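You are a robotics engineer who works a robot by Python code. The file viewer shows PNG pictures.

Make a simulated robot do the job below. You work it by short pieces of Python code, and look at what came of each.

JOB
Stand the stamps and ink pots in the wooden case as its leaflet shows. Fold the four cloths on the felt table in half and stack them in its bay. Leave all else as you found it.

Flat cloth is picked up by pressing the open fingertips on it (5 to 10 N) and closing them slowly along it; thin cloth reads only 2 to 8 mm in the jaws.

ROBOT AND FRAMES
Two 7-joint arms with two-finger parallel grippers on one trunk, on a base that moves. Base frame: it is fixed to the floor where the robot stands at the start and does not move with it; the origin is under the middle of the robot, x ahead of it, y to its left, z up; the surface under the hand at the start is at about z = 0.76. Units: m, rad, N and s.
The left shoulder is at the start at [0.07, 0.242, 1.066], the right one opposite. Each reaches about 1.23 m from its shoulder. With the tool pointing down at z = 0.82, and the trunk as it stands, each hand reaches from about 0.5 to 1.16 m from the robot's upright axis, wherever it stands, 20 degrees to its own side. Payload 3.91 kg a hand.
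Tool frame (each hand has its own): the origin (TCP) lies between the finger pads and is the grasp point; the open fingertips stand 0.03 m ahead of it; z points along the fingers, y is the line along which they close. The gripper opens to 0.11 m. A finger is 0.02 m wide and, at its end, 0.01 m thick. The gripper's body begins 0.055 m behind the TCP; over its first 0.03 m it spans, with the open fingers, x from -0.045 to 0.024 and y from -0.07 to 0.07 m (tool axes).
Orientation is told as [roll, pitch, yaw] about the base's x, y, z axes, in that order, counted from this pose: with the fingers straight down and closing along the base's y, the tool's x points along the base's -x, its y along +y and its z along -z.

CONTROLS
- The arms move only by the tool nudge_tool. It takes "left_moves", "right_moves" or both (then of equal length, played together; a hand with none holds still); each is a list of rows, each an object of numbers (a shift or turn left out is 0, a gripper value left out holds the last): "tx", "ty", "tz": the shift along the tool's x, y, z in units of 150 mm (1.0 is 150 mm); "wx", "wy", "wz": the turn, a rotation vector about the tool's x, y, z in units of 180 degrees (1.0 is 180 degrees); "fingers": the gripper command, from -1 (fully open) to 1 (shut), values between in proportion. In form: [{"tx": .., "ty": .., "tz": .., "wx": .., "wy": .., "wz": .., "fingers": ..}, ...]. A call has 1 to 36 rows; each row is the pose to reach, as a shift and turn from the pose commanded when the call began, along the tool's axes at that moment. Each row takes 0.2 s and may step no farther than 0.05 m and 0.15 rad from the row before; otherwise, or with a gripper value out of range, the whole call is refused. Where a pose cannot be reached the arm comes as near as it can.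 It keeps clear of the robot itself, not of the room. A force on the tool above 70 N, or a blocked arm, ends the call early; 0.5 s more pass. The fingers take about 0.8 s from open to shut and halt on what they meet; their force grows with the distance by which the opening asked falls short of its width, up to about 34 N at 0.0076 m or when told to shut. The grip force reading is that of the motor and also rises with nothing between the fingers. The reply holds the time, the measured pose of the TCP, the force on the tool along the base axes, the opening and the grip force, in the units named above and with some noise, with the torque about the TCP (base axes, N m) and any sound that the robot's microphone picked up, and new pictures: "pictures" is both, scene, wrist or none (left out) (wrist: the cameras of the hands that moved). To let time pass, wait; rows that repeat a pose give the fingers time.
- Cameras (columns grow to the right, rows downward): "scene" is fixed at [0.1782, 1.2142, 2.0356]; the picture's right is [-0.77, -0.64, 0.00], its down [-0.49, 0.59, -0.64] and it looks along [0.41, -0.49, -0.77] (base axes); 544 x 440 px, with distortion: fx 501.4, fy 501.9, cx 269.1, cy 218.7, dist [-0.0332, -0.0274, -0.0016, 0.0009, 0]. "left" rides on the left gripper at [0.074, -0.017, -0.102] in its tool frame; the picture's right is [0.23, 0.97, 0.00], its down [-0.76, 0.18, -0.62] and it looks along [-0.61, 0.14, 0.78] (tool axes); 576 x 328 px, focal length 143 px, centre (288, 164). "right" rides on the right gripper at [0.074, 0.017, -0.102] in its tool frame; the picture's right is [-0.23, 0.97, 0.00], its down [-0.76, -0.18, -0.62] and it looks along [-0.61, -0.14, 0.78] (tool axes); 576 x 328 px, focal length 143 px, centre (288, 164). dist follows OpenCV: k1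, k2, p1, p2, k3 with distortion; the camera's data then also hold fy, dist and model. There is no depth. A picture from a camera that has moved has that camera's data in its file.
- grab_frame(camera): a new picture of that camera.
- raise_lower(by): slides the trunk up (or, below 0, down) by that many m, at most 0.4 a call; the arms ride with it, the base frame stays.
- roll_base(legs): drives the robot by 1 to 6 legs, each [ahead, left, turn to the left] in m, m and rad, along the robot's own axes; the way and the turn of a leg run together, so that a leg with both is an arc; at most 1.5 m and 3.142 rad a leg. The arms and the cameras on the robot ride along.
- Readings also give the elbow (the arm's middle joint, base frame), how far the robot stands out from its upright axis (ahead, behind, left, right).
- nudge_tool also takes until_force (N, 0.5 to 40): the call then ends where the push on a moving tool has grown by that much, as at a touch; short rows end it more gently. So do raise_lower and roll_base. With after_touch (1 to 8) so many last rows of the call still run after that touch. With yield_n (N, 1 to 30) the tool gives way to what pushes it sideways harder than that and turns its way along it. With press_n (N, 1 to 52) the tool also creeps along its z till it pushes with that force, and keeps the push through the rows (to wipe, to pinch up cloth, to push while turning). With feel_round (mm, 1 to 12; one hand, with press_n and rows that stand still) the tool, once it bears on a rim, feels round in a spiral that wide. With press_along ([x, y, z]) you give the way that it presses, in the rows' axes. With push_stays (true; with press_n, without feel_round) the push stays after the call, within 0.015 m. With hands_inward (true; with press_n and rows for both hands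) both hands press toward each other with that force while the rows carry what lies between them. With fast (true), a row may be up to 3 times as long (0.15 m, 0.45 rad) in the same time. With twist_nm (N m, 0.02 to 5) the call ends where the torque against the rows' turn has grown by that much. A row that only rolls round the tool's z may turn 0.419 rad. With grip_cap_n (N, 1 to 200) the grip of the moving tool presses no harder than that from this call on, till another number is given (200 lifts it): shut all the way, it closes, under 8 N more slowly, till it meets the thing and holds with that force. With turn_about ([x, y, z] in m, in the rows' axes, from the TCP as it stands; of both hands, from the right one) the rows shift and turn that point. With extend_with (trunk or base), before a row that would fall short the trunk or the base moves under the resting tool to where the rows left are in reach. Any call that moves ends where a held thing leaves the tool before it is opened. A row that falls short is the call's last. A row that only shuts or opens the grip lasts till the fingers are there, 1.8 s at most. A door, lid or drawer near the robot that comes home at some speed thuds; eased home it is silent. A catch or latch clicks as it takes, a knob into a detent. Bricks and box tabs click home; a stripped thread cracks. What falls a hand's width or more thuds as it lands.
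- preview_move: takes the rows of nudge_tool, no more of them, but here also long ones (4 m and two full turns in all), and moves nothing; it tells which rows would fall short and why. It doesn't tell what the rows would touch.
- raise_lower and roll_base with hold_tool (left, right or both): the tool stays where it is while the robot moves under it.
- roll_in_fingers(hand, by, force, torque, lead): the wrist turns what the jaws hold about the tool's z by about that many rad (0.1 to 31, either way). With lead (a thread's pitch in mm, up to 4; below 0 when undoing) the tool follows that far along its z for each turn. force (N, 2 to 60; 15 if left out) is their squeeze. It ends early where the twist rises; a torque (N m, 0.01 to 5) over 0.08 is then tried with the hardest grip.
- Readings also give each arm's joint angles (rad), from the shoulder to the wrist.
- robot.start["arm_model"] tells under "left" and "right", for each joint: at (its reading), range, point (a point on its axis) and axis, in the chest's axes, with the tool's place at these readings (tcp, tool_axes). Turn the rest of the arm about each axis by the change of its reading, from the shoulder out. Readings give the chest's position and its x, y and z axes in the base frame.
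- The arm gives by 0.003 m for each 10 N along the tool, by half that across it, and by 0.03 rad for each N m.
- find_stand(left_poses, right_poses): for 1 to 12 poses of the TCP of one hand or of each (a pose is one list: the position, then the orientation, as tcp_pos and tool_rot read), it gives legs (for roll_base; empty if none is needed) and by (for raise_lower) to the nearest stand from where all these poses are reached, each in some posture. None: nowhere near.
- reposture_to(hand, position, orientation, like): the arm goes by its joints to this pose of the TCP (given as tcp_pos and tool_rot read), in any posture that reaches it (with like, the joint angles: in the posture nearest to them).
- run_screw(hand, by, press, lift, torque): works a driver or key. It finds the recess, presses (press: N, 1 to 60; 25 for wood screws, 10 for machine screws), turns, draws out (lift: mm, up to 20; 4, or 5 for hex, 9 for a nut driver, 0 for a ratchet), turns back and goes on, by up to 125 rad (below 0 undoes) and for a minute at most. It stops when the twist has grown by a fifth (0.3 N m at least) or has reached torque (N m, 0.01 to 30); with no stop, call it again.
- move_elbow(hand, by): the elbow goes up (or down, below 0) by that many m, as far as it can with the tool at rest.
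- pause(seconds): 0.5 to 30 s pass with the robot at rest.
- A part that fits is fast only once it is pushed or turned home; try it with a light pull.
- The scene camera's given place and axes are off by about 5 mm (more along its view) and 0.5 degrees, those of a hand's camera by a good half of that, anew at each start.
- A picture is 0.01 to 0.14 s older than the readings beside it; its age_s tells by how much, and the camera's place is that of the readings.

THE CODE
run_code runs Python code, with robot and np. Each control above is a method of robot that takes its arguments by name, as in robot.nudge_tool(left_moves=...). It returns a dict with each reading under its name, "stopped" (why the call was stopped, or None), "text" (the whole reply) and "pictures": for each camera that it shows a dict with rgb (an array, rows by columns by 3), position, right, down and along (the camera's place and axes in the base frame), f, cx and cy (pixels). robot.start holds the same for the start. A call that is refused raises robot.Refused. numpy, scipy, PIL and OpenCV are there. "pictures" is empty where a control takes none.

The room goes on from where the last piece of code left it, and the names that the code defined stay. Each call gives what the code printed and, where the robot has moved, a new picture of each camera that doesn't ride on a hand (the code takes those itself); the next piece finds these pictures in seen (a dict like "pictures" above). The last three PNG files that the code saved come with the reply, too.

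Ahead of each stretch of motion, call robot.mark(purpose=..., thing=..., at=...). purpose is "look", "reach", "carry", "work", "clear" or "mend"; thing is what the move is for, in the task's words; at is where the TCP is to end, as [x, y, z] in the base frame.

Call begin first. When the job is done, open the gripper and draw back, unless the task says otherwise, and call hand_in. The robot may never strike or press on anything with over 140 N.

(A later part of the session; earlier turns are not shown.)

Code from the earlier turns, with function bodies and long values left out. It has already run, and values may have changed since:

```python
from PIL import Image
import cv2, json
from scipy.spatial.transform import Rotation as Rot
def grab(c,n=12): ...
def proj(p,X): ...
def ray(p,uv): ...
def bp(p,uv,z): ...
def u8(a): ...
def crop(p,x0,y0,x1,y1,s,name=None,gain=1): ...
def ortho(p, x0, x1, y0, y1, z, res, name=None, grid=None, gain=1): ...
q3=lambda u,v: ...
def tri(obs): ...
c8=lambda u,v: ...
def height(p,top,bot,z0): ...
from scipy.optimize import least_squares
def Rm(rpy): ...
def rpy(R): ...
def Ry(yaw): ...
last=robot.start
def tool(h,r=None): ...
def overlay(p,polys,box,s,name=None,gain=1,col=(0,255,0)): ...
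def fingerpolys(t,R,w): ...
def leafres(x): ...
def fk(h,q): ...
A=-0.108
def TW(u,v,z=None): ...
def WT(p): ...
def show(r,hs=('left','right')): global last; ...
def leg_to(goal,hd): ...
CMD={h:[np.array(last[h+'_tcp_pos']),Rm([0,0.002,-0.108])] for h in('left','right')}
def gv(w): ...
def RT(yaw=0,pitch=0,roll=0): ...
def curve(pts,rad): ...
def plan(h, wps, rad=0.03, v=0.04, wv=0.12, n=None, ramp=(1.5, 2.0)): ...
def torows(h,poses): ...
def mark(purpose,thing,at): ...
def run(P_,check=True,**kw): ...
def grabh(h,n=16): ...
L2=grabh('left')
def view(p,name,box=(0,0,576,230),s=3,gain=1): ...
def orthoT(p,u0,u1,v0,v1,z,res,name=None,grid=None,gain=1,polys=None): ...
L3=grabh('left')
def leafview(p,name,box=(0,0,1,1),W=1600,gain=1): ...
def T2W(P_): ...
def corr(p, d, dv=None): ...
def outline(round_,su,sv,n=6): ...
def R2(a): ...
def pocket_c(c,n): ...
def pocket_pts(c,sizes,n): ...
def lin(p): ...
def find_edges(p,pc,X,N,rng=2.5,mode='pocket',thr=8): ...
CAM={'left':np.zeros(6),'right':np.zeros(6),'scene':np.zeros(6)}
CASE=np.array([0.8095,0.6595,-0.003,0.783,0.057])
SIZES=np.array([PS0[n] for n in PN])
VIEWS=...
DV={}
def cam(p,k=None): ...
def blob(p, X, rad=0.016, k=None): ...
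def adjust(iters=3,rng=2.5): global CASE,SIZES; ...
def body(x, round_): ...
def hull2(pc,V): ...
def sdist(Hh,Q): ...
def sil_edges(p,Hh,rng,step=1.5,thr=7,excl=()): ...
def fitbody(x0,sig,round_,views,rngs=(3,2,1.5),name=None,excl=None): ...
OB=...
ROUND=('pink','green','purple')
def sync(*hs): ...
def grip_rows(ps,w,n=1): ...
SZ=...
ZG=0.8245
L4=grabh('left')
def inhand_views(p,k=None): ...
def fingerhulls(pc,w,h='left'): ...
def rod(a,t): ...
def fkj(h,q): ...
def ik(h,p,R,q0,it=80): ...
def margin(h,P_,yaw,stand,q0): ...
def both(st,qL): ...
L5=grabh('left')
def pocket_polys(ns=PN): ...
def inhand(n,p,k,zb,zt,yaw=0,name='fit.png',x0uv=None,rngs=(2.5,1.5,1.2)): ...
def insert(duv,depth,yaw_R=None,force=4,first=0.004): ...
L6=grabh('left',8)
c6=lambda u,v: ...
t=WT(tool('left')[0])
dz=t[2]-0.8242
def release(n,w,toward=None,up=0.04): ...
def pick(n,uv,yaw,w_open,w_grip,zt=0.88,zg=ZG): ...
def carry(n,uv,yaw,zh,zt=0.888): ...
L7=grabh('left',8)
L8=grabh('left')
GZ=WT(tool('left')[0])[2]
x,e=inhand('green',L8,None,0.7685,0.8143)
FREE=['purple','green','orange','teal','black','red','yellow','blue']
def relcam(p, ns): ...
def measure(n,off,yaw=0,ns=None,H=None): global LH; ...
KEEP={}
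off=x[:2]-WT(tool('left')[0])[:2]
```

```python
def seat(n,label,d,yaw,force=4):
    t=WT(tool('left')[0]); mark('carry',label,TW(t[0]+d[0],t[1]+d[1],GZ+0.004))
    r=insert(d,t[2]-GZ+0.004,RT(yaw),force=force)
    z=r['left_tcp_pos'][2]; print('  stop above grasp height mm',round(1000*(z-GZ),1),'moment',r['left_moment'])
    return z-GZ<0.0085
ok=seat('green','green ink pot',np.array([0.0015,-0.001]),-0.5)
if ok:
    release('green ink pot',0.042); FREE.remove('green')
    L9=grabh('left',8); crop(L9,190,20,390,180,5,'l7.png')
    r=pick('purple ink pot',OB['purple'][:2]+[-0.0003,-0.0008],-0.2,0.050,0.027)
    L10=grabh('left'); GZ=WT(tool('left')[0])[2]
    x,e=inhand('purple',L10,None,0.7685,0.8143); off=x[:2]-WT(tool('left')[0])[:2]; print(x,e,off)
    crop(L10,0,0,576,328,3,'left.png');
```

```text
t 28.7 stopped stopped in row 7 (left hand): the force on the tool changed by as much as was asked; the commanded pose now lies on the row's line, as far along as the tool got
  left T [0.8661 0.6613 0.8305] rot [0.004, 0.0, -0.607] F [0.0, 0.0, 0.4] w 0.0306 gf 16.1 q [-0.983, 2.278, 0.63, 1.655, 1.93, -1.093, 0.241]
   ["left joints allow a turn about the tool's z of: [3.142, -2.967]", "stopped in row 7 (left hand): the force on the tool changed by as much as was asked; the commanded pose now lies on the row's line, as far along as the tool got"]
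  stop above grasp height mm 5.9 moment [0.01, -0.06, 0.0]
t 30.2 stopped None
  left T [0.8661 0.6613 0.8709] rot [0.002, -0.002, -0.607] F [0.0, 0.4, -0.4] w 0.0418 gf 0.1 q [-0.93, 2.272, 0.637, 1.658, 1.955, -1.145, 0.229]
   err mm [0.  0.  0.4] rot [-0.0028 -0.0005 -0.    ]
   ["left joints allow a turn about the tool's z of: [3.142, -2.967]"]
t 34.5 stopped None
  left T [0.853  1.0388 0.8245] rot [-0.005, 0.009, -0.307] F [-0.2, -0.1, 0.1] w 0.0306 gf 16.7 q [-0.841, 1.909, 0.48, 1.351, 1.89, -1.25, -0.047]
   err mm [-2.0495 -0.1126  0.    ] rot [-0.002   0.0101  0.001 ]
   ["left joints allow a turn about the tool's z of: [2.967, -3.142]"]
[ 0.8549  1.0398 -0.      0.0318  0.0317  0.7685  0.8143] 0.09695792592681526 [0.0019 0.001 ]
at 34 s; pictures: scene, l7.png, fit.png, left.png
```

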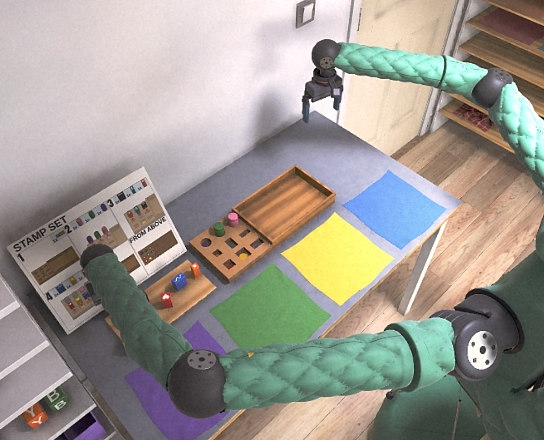

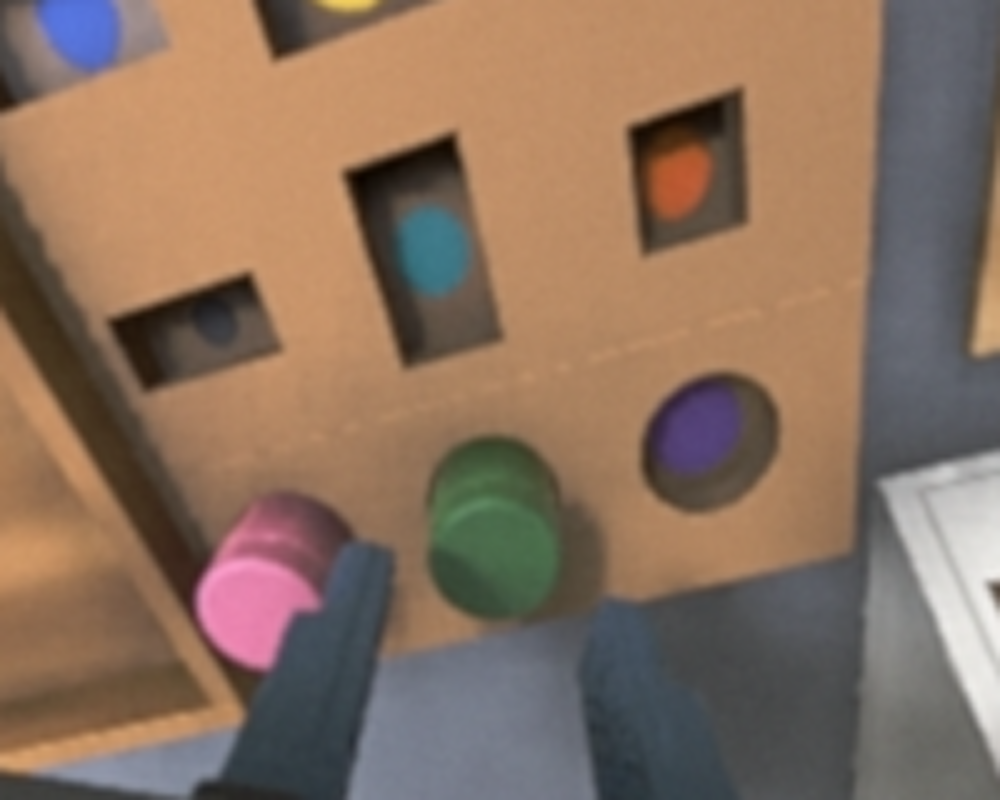

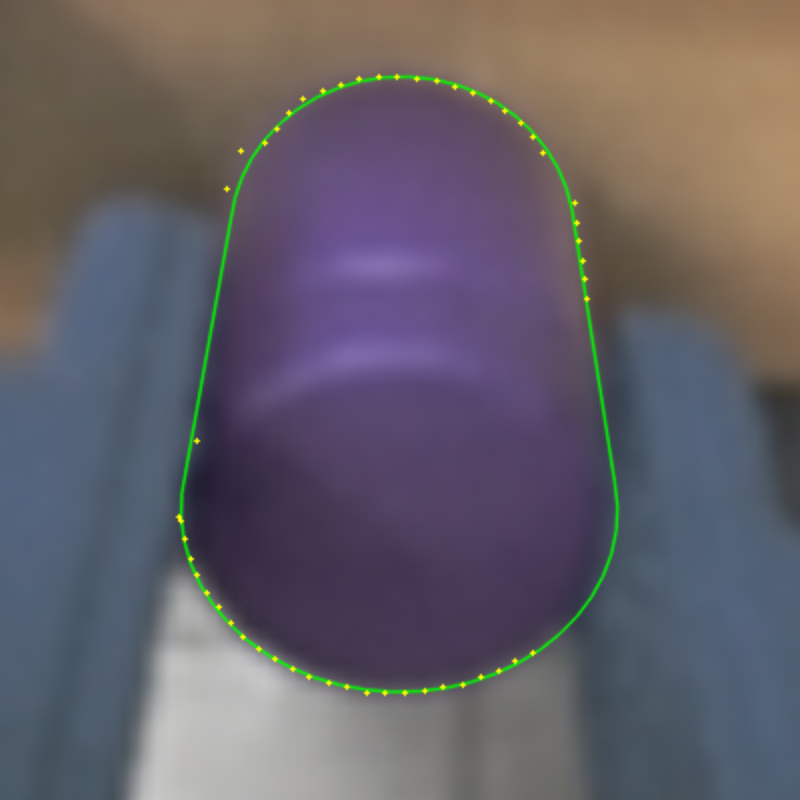

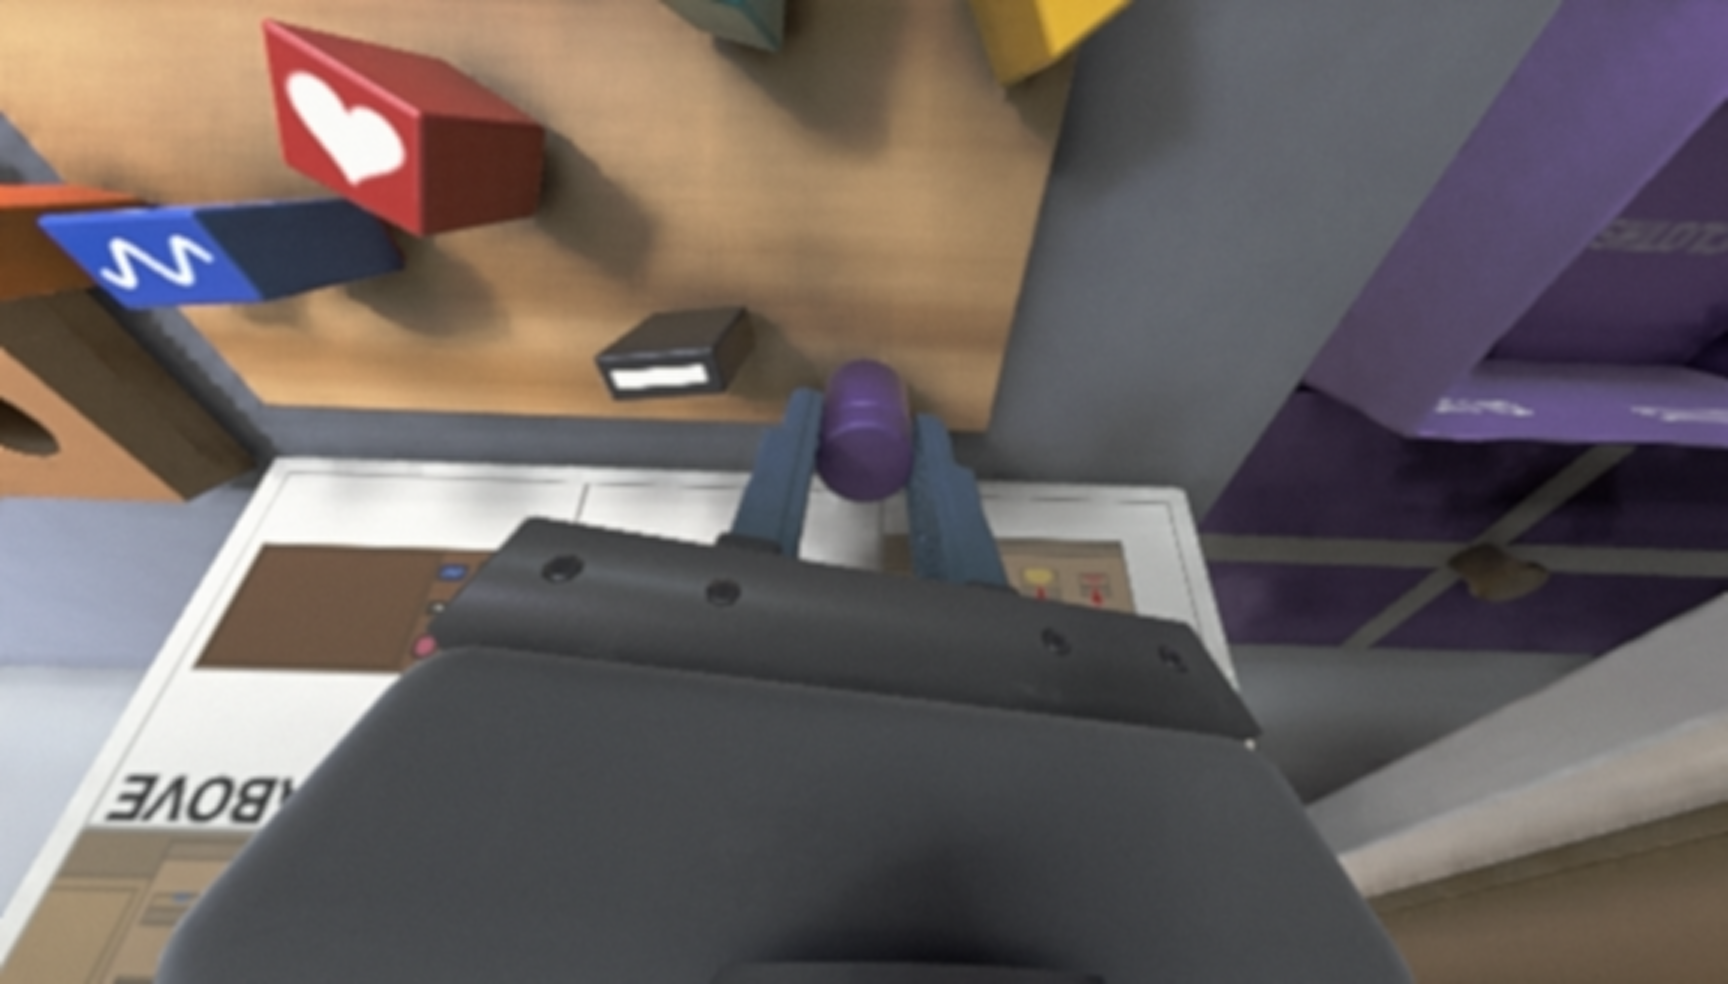

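```python
def sync(*hs):
    for h in hs:
        t,R=tool(h); e=Rot.from_matrix(R@CMD[h][1].T).as_rotvec()
        CMD[h]=[t,R if np.linalg.norm(e)>0.03 else Rot.from_rotvec(0.4*e).as_matrix()@CMD[h][1]]
r=carry('purple ink pot',pocket_c(CASE,'purple')-off+[0.0008,-0.0005],-0.2,0.852)
d,dy=measure('purple',off)
```

```text
t 38.3 stopped None
  left T [0.8647 0.7194 0.8515] rot [0.004, 0.007, -0.305] F [-0.1, 0.4, -0.5] w 0.0306 gf 16.8 q [-0.908, 2.22, 0.569, 1.641, 1.95, -1.131, 0.45]
   err mm [ 1.1842  0.6176 -0.5   ] rot [0.0059 0.0055 0.003 ]
   ["left joints allow a turn about the tool's z of: [3.491, -2.793]"]
  rel [-0.37  0.22 -0.39  1.4   0.11  1.63] n 84 rms px 0.1
part [ 0.8659  0.7212 -0.      0.0321  0.0317  0.7951  0.841 ] res 0.13 off from tcp mm [1.2495 1.8457] NEED mm [-1.329  -0.9997] yaw need -0.004316150526811933
at 38 s; pictures: scene, ov.png
```

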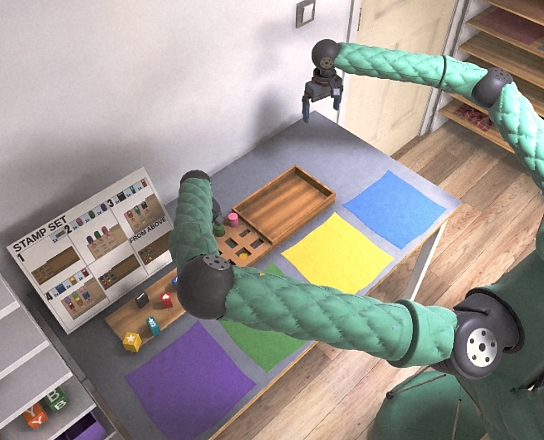

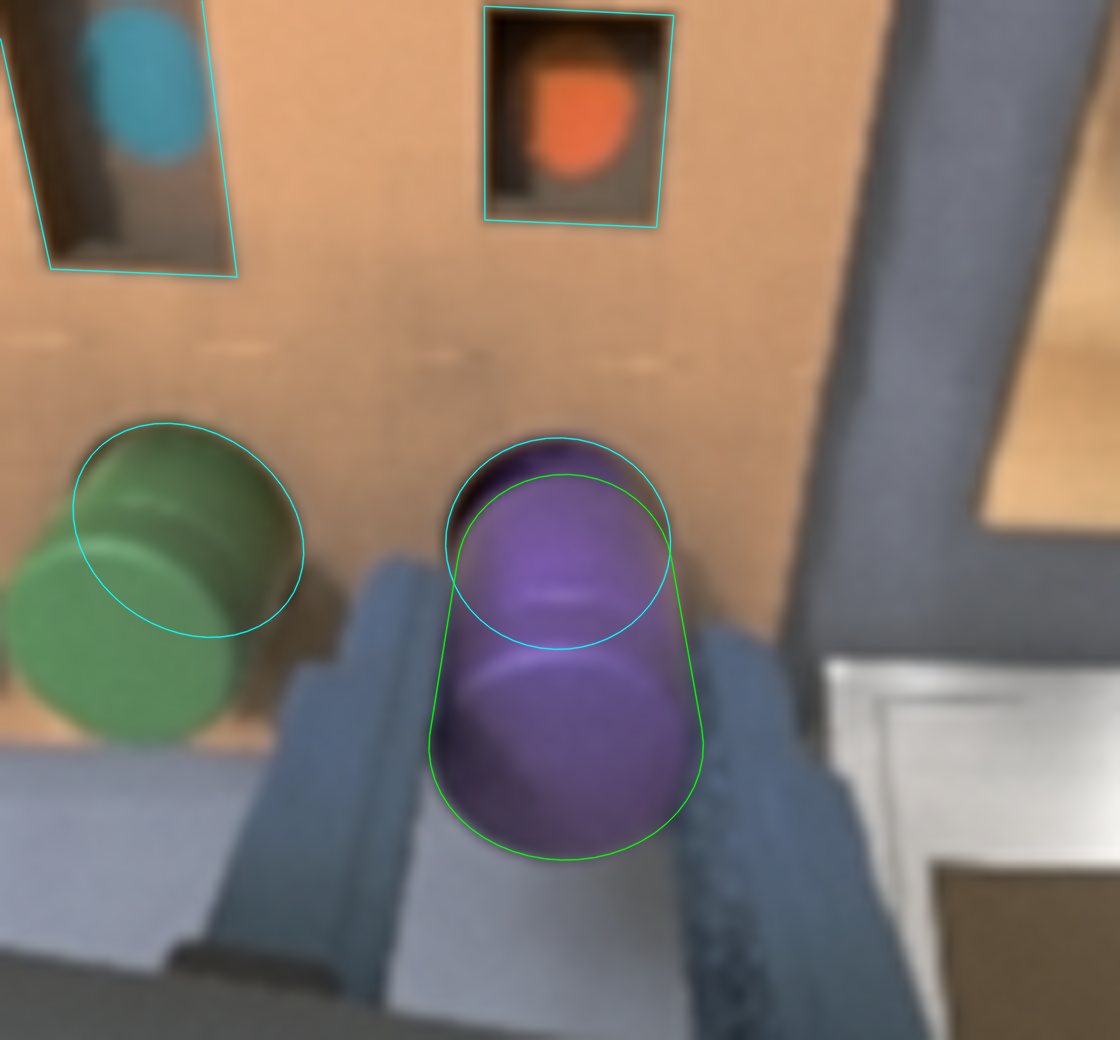

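```python
x0=np.r_[0.829,0.982,0.11,0.0134,0.0334,0.7685,0.8125]
xb,im,e=fitbody(x0,[.003,.003,.1,.0005,.0005,.001,.0005],False,[(L10,cam(L10)),(L4,cam(L4,'L4')),(L8,cam(L8))],rngs=(2,1.3,1)); print(xb,e)
Image.fromarray(im).save('fitb.png')
ok=seat('purple','purple ink pot',np.array([-0.0012,-0.0009]),-0.2)
if ok:
    release('purple ink pot',0.042); FREE.remove('purple')
    L11=grabh('left',8); crop(L11,170,20,390,180,5,'l7.png')
    YG=xb[2]-np.pi/2
    r=pick('black stamp',xb[:2],YG,0.036,0.009)
    L12=grabh('left',30); GZ=WT(tool('left')[0])[2]
    x,e=inhand('black',L12,None,0.7685,0.8125,yaw=xb[2],name=None); off=x[:2]-WT(tool('left')[0])[:2]; print(x,e,off)
    crop(L12,0,0,576,328,3,'left.png');
```

```text
[0.8292 0.9817 0.111  0.0129 0.033  0.7702 0.8119] 0.10631651056524172
t 40.3 stopped stopped in row 7 (left hand): the force on the tool changed by as much as was asked; the commanded pose now lies on the row's line, as far along as the tool got
  left T [0.8643 0.718  0.8298] rot [-0.002, 0.0, -0.305] F [0.1, 0.1, 0.9] w 0.0306 gf 17.4 q [-0.935, 2.22, 0.565, 1.642, 1.939, -1.093, 0.456]
   ["left joints allow a turn about the tool's z of: [3.491, -2.793]", "stopped in row 7 (left hand): the force on the tool changed by as much as was asked; the commanded pose now lies on the row's line, as far along as the tool got"]
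  stop above grasp height mm 5.3 moment [0.0, -0.08, 0.0]
t 42.4 stopped None
  left T [0.8631 0.7179 0.8699] rot [-0.004, 0.0, -0.307] F [-0.1, 0.2, -0.5] w 0.0418 gf 0.0 q [-0.881, 2.215, 0.571, 1.648, 1.96, -1.148, 0.449]
   err mm [-1.2038 -0.0299  0.1   ] rot [-0.0031  0.001  -0.0002]
   ["left joints allow a turn about the tool's z of: [3.491, -2.793]"]
t 46.4 stopped None
  left T [0.8288 0.9814 0.8249] rot [-0.002, 0.0, -1.567] F [0.5, 0.3, 0.6] w 0.013 gf 19.4 q [-0.834, 1.854, 0.555, 1.51, 1.78, -1.281, -1.155]
   err mm [-0.3879 -0.3757  0.4   ] rot [-0.      0.002   0.0008]
   ["left joints allow a turn about the tool's z of: [1.745, -4.712]"]
[0.8323 0.9817 0.2393 0.0125 0.0317 0.7685 0.8125] 0.15959200685109212 [0.0035 0.0004]
at 46 s; pictures: scene, fitb.png, l7.png, left.png
```

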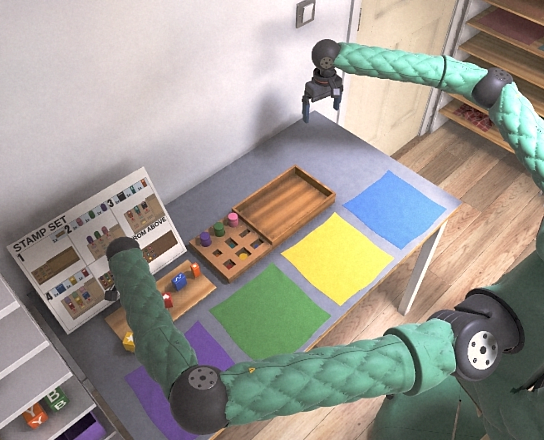

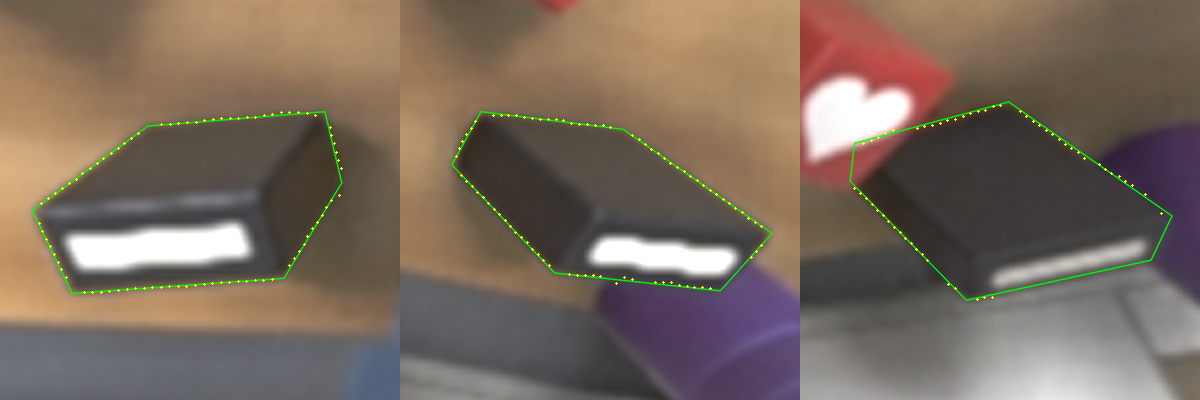

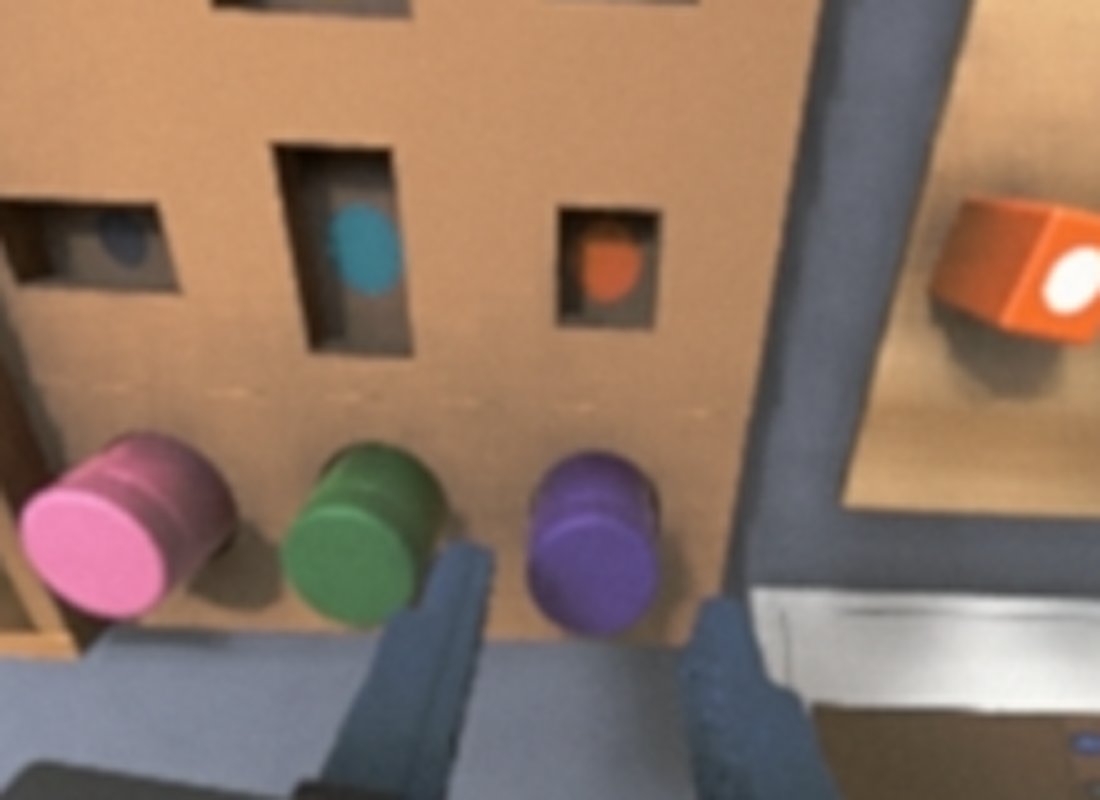

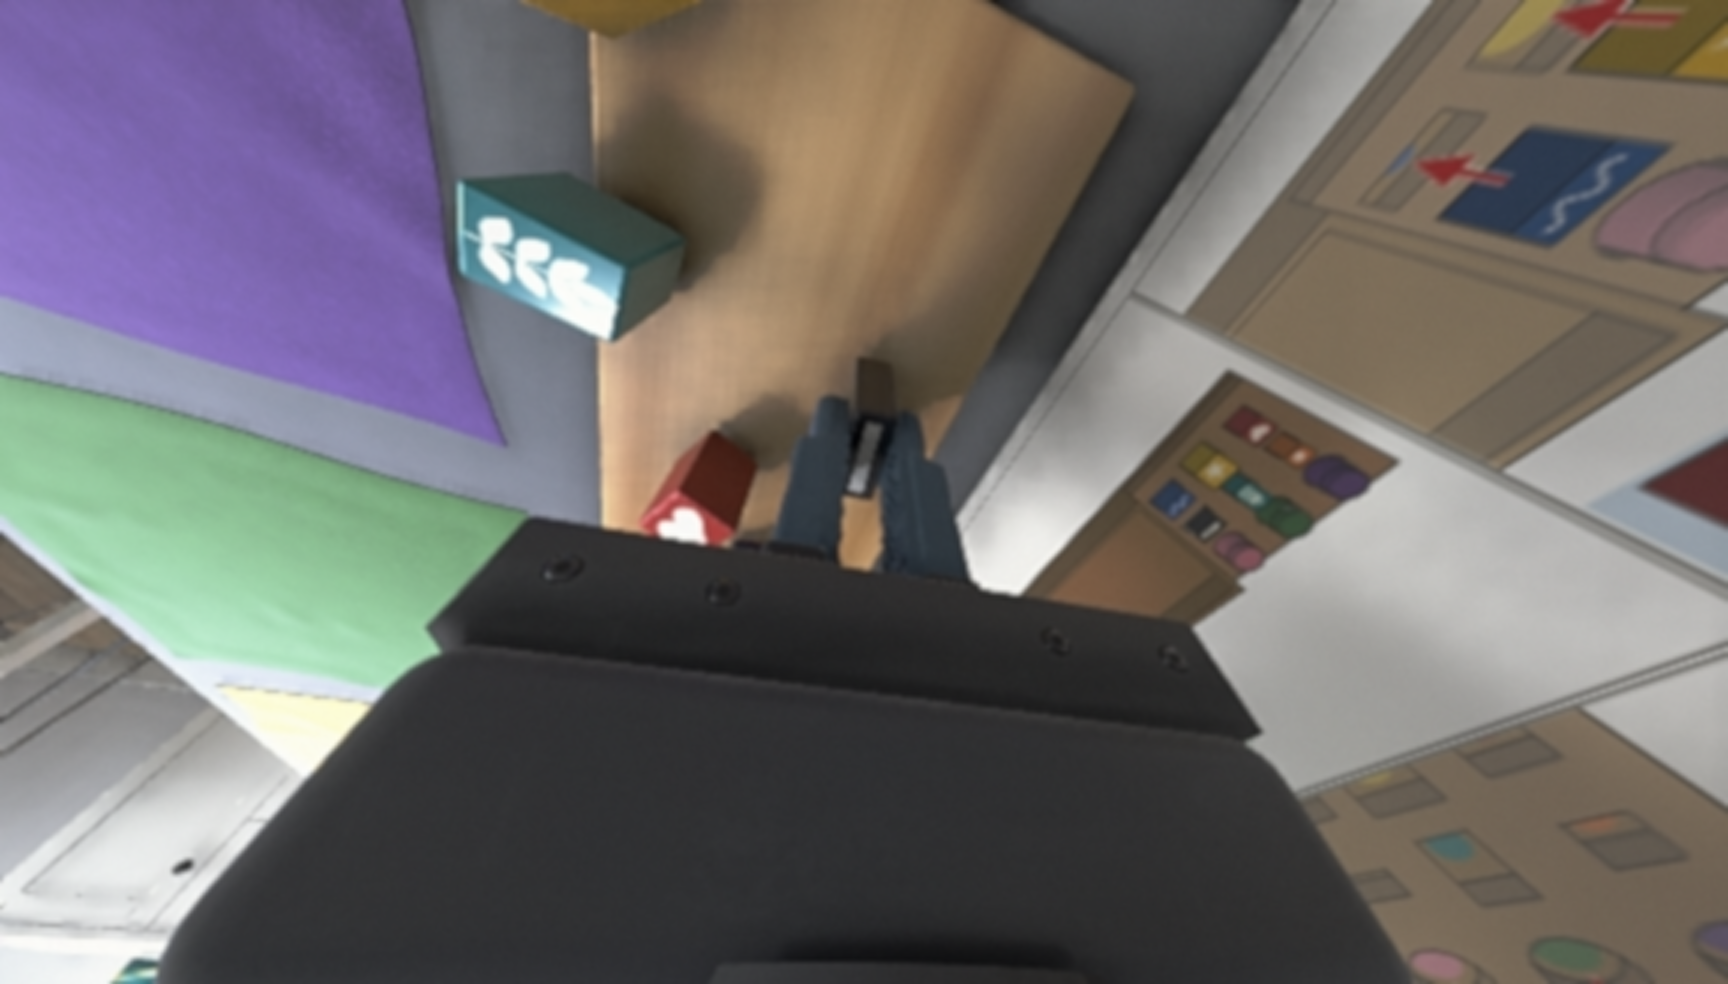

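```python
leafview(cam(L12),'leaf.png',(0.1,0.6,0.55,0.9),1600,1.4)
def inhand(n,p,k,zb,zt,yaw=0,name='fit.png',x0uv=None,rngs=(2.5,1.5,1.2),sy=0.002):
    t=WT(tool('left')[0]); pc=cam(p,k)
    x0=np.r_[t[:2] if x0uv is None else x0uv,yaw,SZ[n][0]-.0006,SZ[n][1]-.0006,zb,zt]
    x,im,e=fitbody(x0,[.002,.002,1e-4 if n in ROUND else sy,.0002,.0002,.0001,.0001],n in ROUND,[(p,pc)],rngs=rngs,excl=[fingerhulls(pc,last['left_width']+0.001)])
    if name: Image.fromarray(cv2.resize(im,None,fx=2,fy=2)).save(name)
    return x,e
x,e=inhand('black',L12,None,0.769,0.8125,yaw=xb[2],x0uv=xb[:2]+[0.001,0]); off=x[:2]-WT(tool('left')[0])[:2]; print(x,e,off)
overlay(cam(L12),[body(x,False)[[0,1,2,3,0,4,5,6,7,4]]],(258,108,318,178),14,'ov.png',1.8);
```

```text
[0.8308 0.9815 0.1111 0.0117 0.032  0.769  0.8125] 0.0972134564732694 [0.0019 0.0002]
at 46 s; pictures: leaf.png, fit.png, ov.png
```

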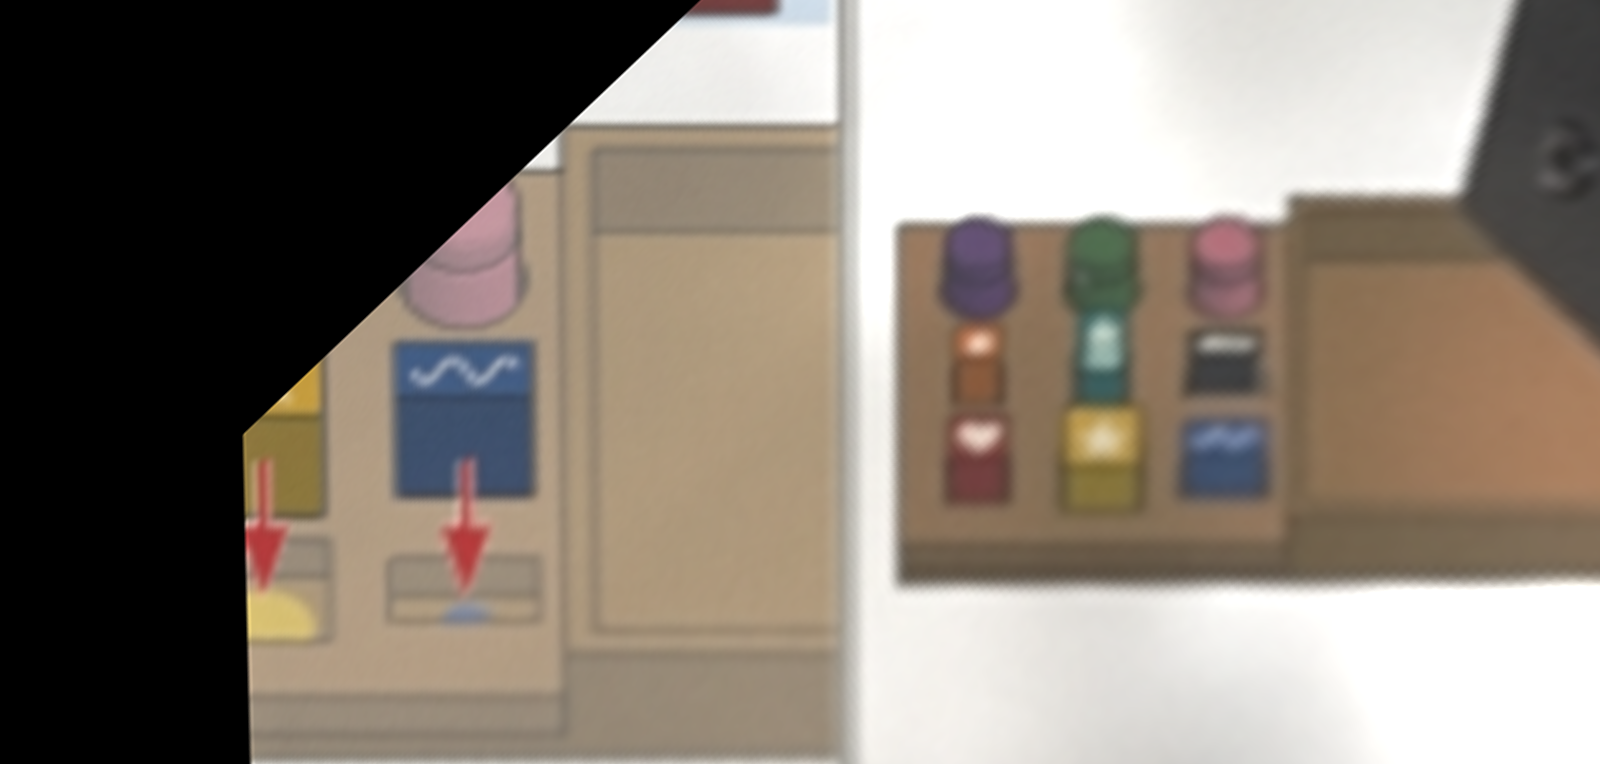

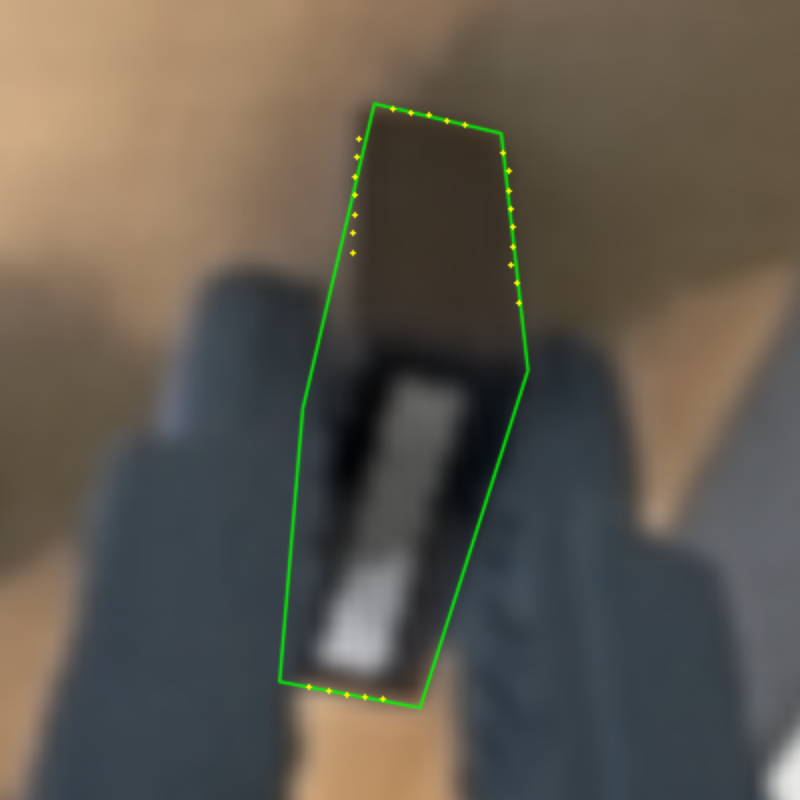

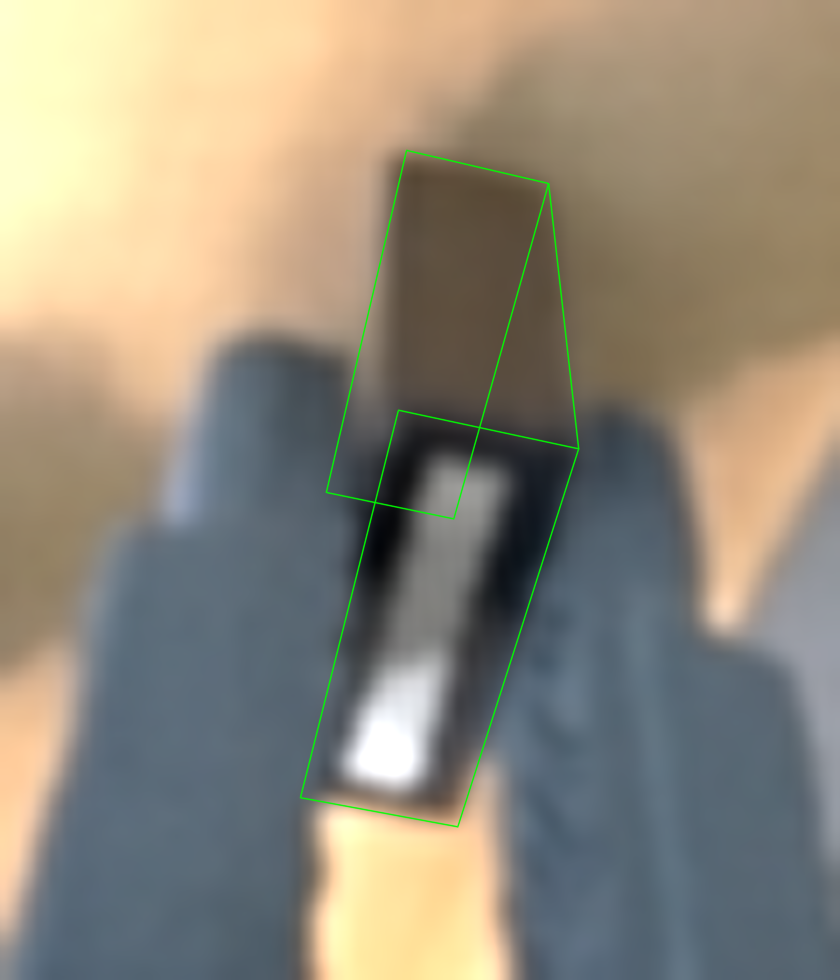

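```python
def symbol(p,k,c,zt,su,sv,yaw):
    pc=cam(p,k); res=0.0002
    a,b=np.meshgrid(np.arange(-su/2,su/2+1e-9,res),np.arange(-sv/2,sv/2+1e-9,res),indexing='ij')
    Q=c+np.stack([a,b],-1)@R2(yaw).T; uv=proj(pc,T2W(np.dstack([Q,np.full(a.shape,zt)]))).astype(np.float32)
    im=cv2.remap(p['rgb'].astype(np.float32),uv[...,0],uv[...,1],cv2.INTER_CUBIC)
    return im
def measure(n,off,yaw=0,ns=None,ybias=0.0014):
    global LH
    LH=grabh('left'); k='H'+n; DV[k]=relcam(LH,ns or [m for m in FREE if m!=n]); KEEP[k]=LH
    t,R=tool('left'); t=WT(t); dz=t[2]-GZ+DV[k][2]
    x,e=inhand(n,LH,k,0.769+dz,0.8125+dz,yaw=yaw,name=None,x0uv=t[:2]+off)
    ex,ey=WT(R[:,0])[:2],WT(R[:,1])[:2]
    o=x[:2]-t[:2]-DV[k][:2]@R2(A); print('in hand x,y mm',1000*o@ex,1000*o@ey)
    pc=cam(LH,k); V=body(x,False)
    a=overlay(pc,pocket_polys(),(228,75,348,190),9,None,gain=1.3,col=(0,255,255))
    for idx in([0,1,2,3,0],[4,5,6,7,4]):
        cv2.polylines(a,[np.round(((proj(pc,V[idx])-[228,75]+.5)*9-.5)*16).astype(np.int32)],True,(0,255,0),1,cv2.LINE_AA,4)
    Image.fromarray(a).save('ov.png')
    d=pocket_c(CASE,n)-x[:2]; d2=d+ey*(o@ey-ybias)
    print('part',x,'res',round(e,2),'NEED mm',1000*d,'with jaw centre',1000*d2,'tool yaw',rpy(R)[2]-A)
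    return d,d2
YP=CASE[2]-np.pi/2
off=np.array([0.0014,0.0003])
r=carry('black stamp',pocket_c(CASE,'black')-off-[0,0.0005],YP,0.851)
d,d2=measure('black',off,yaw=CASE[2])
```

```text
t 50.6 stopped None
  left T [0.8076 0.6088 0.8502] rot [-0.002, 0.003, -1.681] F [-0.1, 0.3, -0.3] w 0.013 gf 20.4 q [-0.956, 2.257, 0.693, 1.815, 1.864, -1.133, -0.663]
   err mm [ 0.7869  0.9834 -0.8   ] rot [0.0032 0.0017 0.0021]
   ["left joints allow a turn about the tool's z of: [2.269, -3.84]"]
  rel [-0.29  1.35 -0.34  0.03 -0.72  3.18] n 74 rms px 0.1
in hand x,y mm -0.06279980791552298 -1.70886341529949
part [ 0.8054  0.61   -0.0045  0.0121  0.0326  0.794   0.8375] res 0.04 NEED mm [ 2.7576 -1.4315] with jaw centre [-0.3513 -1.4246] tool yaw -1.572999999999999
at 51 s; pictures: scene, ov.png
```

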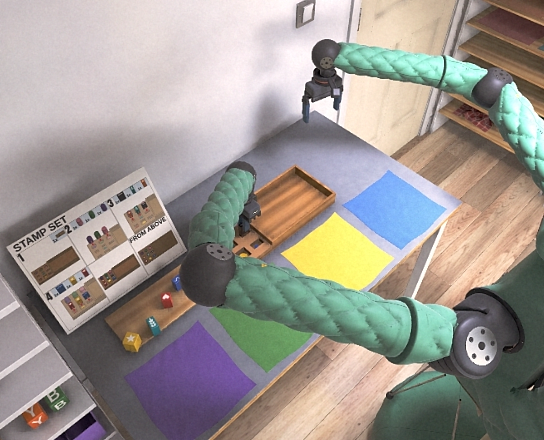

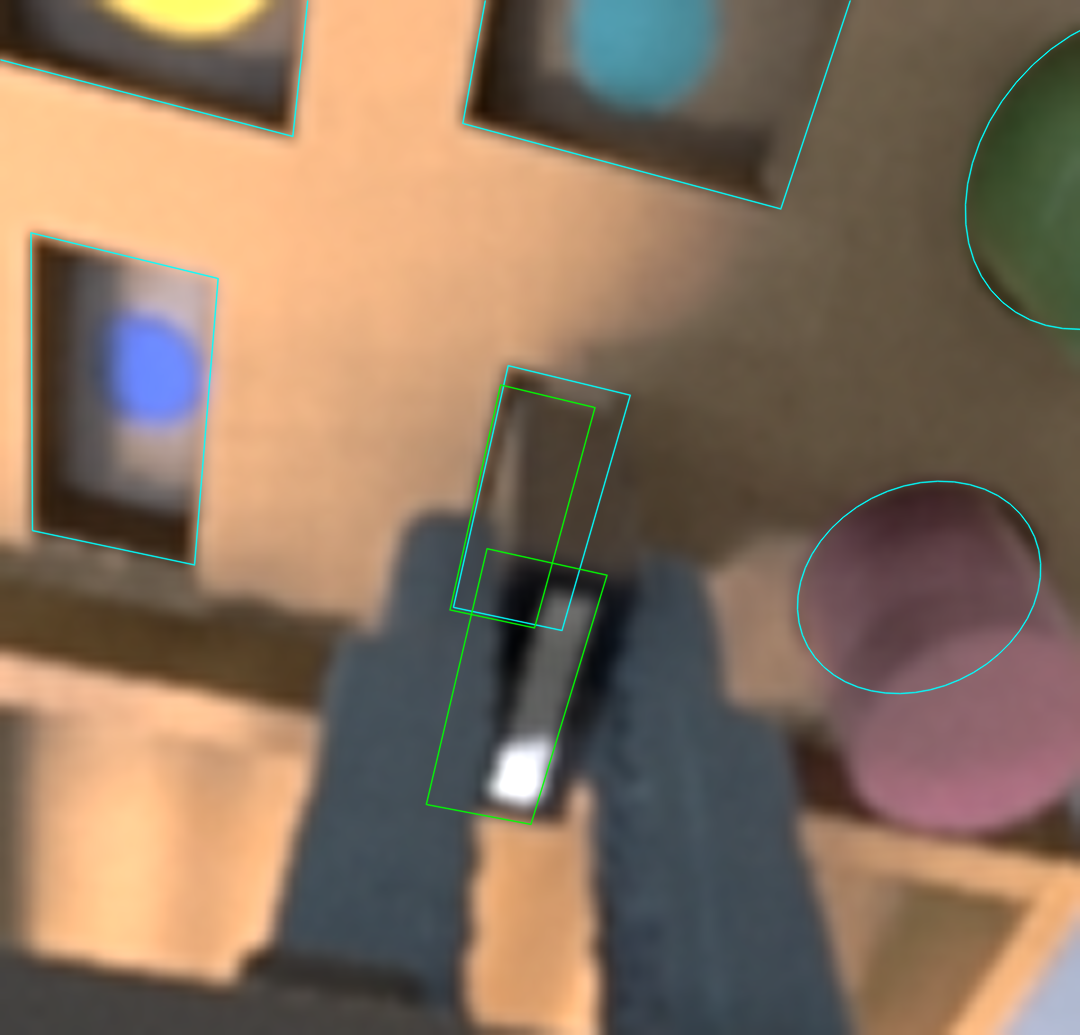

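```python
def refit(n,views,x0=None):
    x0=OB[n].copy() if x0 is None else x0
    x0[3:]=[SZ[n][0]-.0006,SZ[n][1]-.0006,0.769,0.8125]
    x,im,e=fitbody(x0,[.003,.003,.1,.0005,.0005,.001,.0005],False,views,rngs=(2,1.3,1)); print(n,x,round(e,2))
    Image.fromarray(im).save('fitb.png'); return x
xt=refit('teal',[(L2,cam(L2,'L2')),(L3,cam(L3,'L3')),(L12,cam(L12))])
ok=seat('black','black stamp',np.array([-0.0002,-0.0013]),YP)
if ok:
    release('black stamp',0.028); FREE.remove('black')
    L13=grabh('left',8); crop(L13,170,20,390,180,5,'l7.png')
    r=pick('teal stamp',xt[:2]-[0.0002,0.0008],xt[2],0.042,0.017)
    L14=grabh('left'); GZ=WT(tool('left')[0])[2]
    x,e=inhand('teal',L14,None,0.769,0.8125,yaw=xt[2],name='fit.png',x0uv=xt[:2]); off=x[:2]-WT(tool('left')[0])[:2]; print(x,e,off)
```

```text
teal [ 0.7399  1.0068 -0.1501  0.0349  0.0207  0.7698  0.8126] 0.18
t 52.5 stopped stopped in row 7 (left hand): the force on the tool changed by as much as was asked; the commanded pose now lies on the row's line, as far along as the tool got
  left T [0.8082 0.6075 0.8306] rot [-0.003, 0.005, -1.679] F [0.4, 0.3, 1.2] w 0.013 gf 20.2 q [-0.981, 2.265, 0.684, 1.812, 1.852, -1.107, -0.656]
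   ["left joints allow a turn about the tool's z of: [2.269, -3.84]", "stopped in row 7 (left hand): the force on the tool changed by as much as was asked; the commanded pose now lies on the row's line, as far along as the tool got"]
  stop above grasp height mm 5.7 moment [0.0, 0.0, 0.0]
t 54.0 stopped None
  left T [0.8075 0.6075 0.8709] rot [0.003, -0.002, -1.679] F [-0.2, 0.2, 0.1] w 0.0281 gf 0.1 q [-0.927, 2.255, 0.695, 1.819, 1.883, -1.15, -0.67]
   err mm [-0.7067  0.024   0.3   ] rot [-0.0044 -0.0037  0.0025]
   ["left joints allow a turn about the tool's z of: [2.269, -3.84]"]
t 58.6 stopped None
  left T [0.7416 1.0061 0.8244] rot [0.0, 0.004, -0.257] F [0.0, -0.2, -0.1] w 0.0212 gf 16.2 q [-0.476, 1.597, 0.375, 1.693, 1.576, -1.463, 0.194]
   err mm [ 1.9038  0.0601 -0.1   ] rot [0.001  0.0039 0.0011]
   ["left joints allow a turn about the tool's z of: [3.142, -2.793]"]
[ 0.7391  1.0076 -0.1499  0.0345  0.0214  0.769   0.8125] 0.10010471349372053 [-0.0024  0.0015]
at 59 s; pictures: scene, fitb.png, l7.png, fit.png
```

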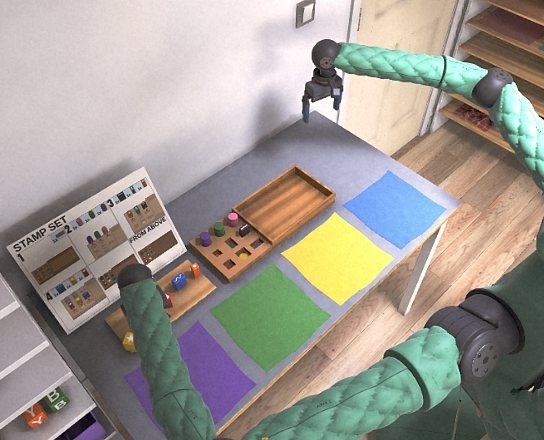

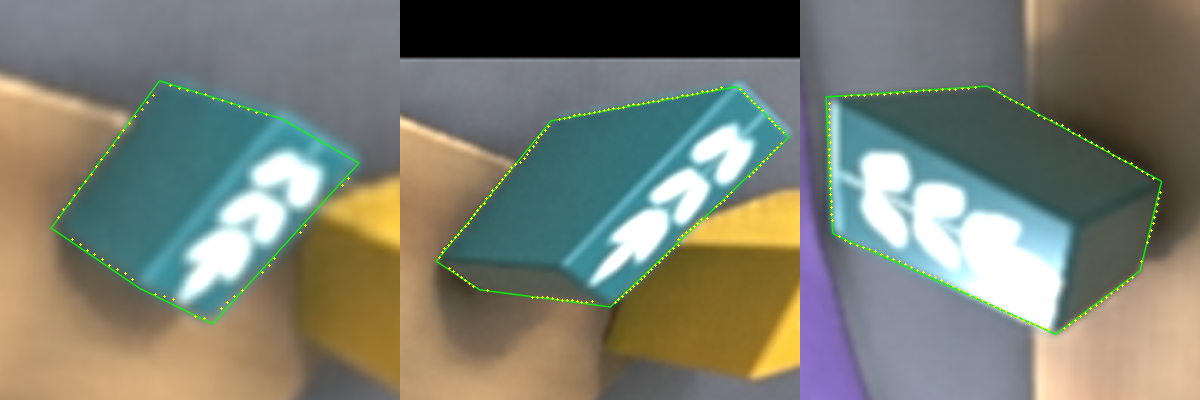

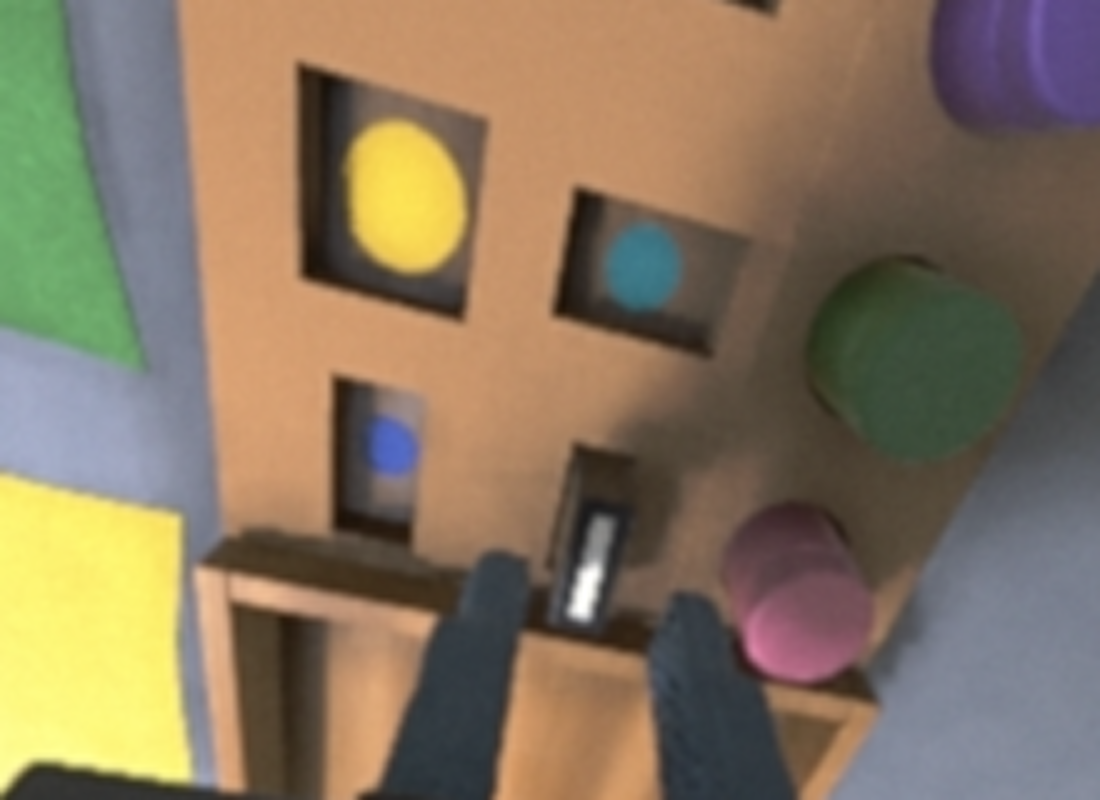

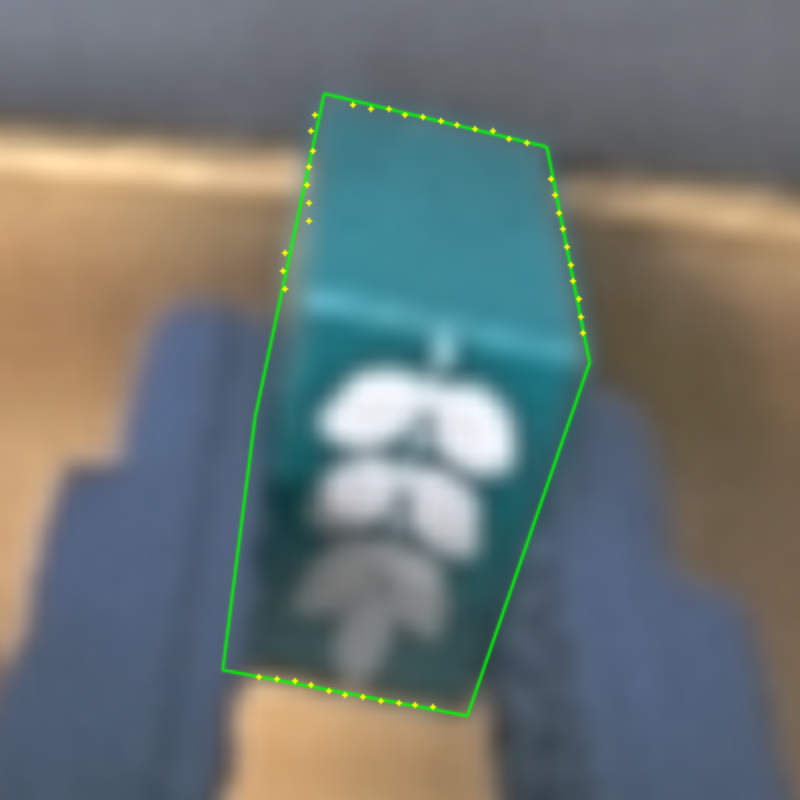

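```python
YP=CASE[2]; off=R2(YP-xt[2])@off
r=carry('teal stamp',pocket_c(CASE,'teal')-off,YP,0.851)
d,d2=measure('teal',off,yaw=CASE[2])
```

```text
t 61.9 stopped None
  left T [0.8097 0.6627 0.8513] rot [0.0, -0.003, -0.117] F [0.1, 0.1, -0.2] w 0.0212 gf 16.6 q [-0.867, 2.222, 0.569, 1.808, 1.894, -1.096, 0.806]
   err mm [-1.3898 -0.7217  0.3   ] rot [-0.0003 -0.003  -0.0047]
   ["left joints allow a turn about the tool's z of: [3.84, -2.443]"]
  rel [-0.    0.61 -0.86 -0.27  0.11  1.28] n 86 rms px 0.1
in hand x,y mm 3.664083219613897 0.9841119629235034
part [ 0.806   0.6644 -0.0042  0.0383  0.0183  0.795   0.8385] res 0.1 NEED mm [2.48   0.1839] with jaw centre [ 2.4763 -0.232 ] tool yaw -0.008999999999999994
at 62 s; pictures: scene, ov.png
```

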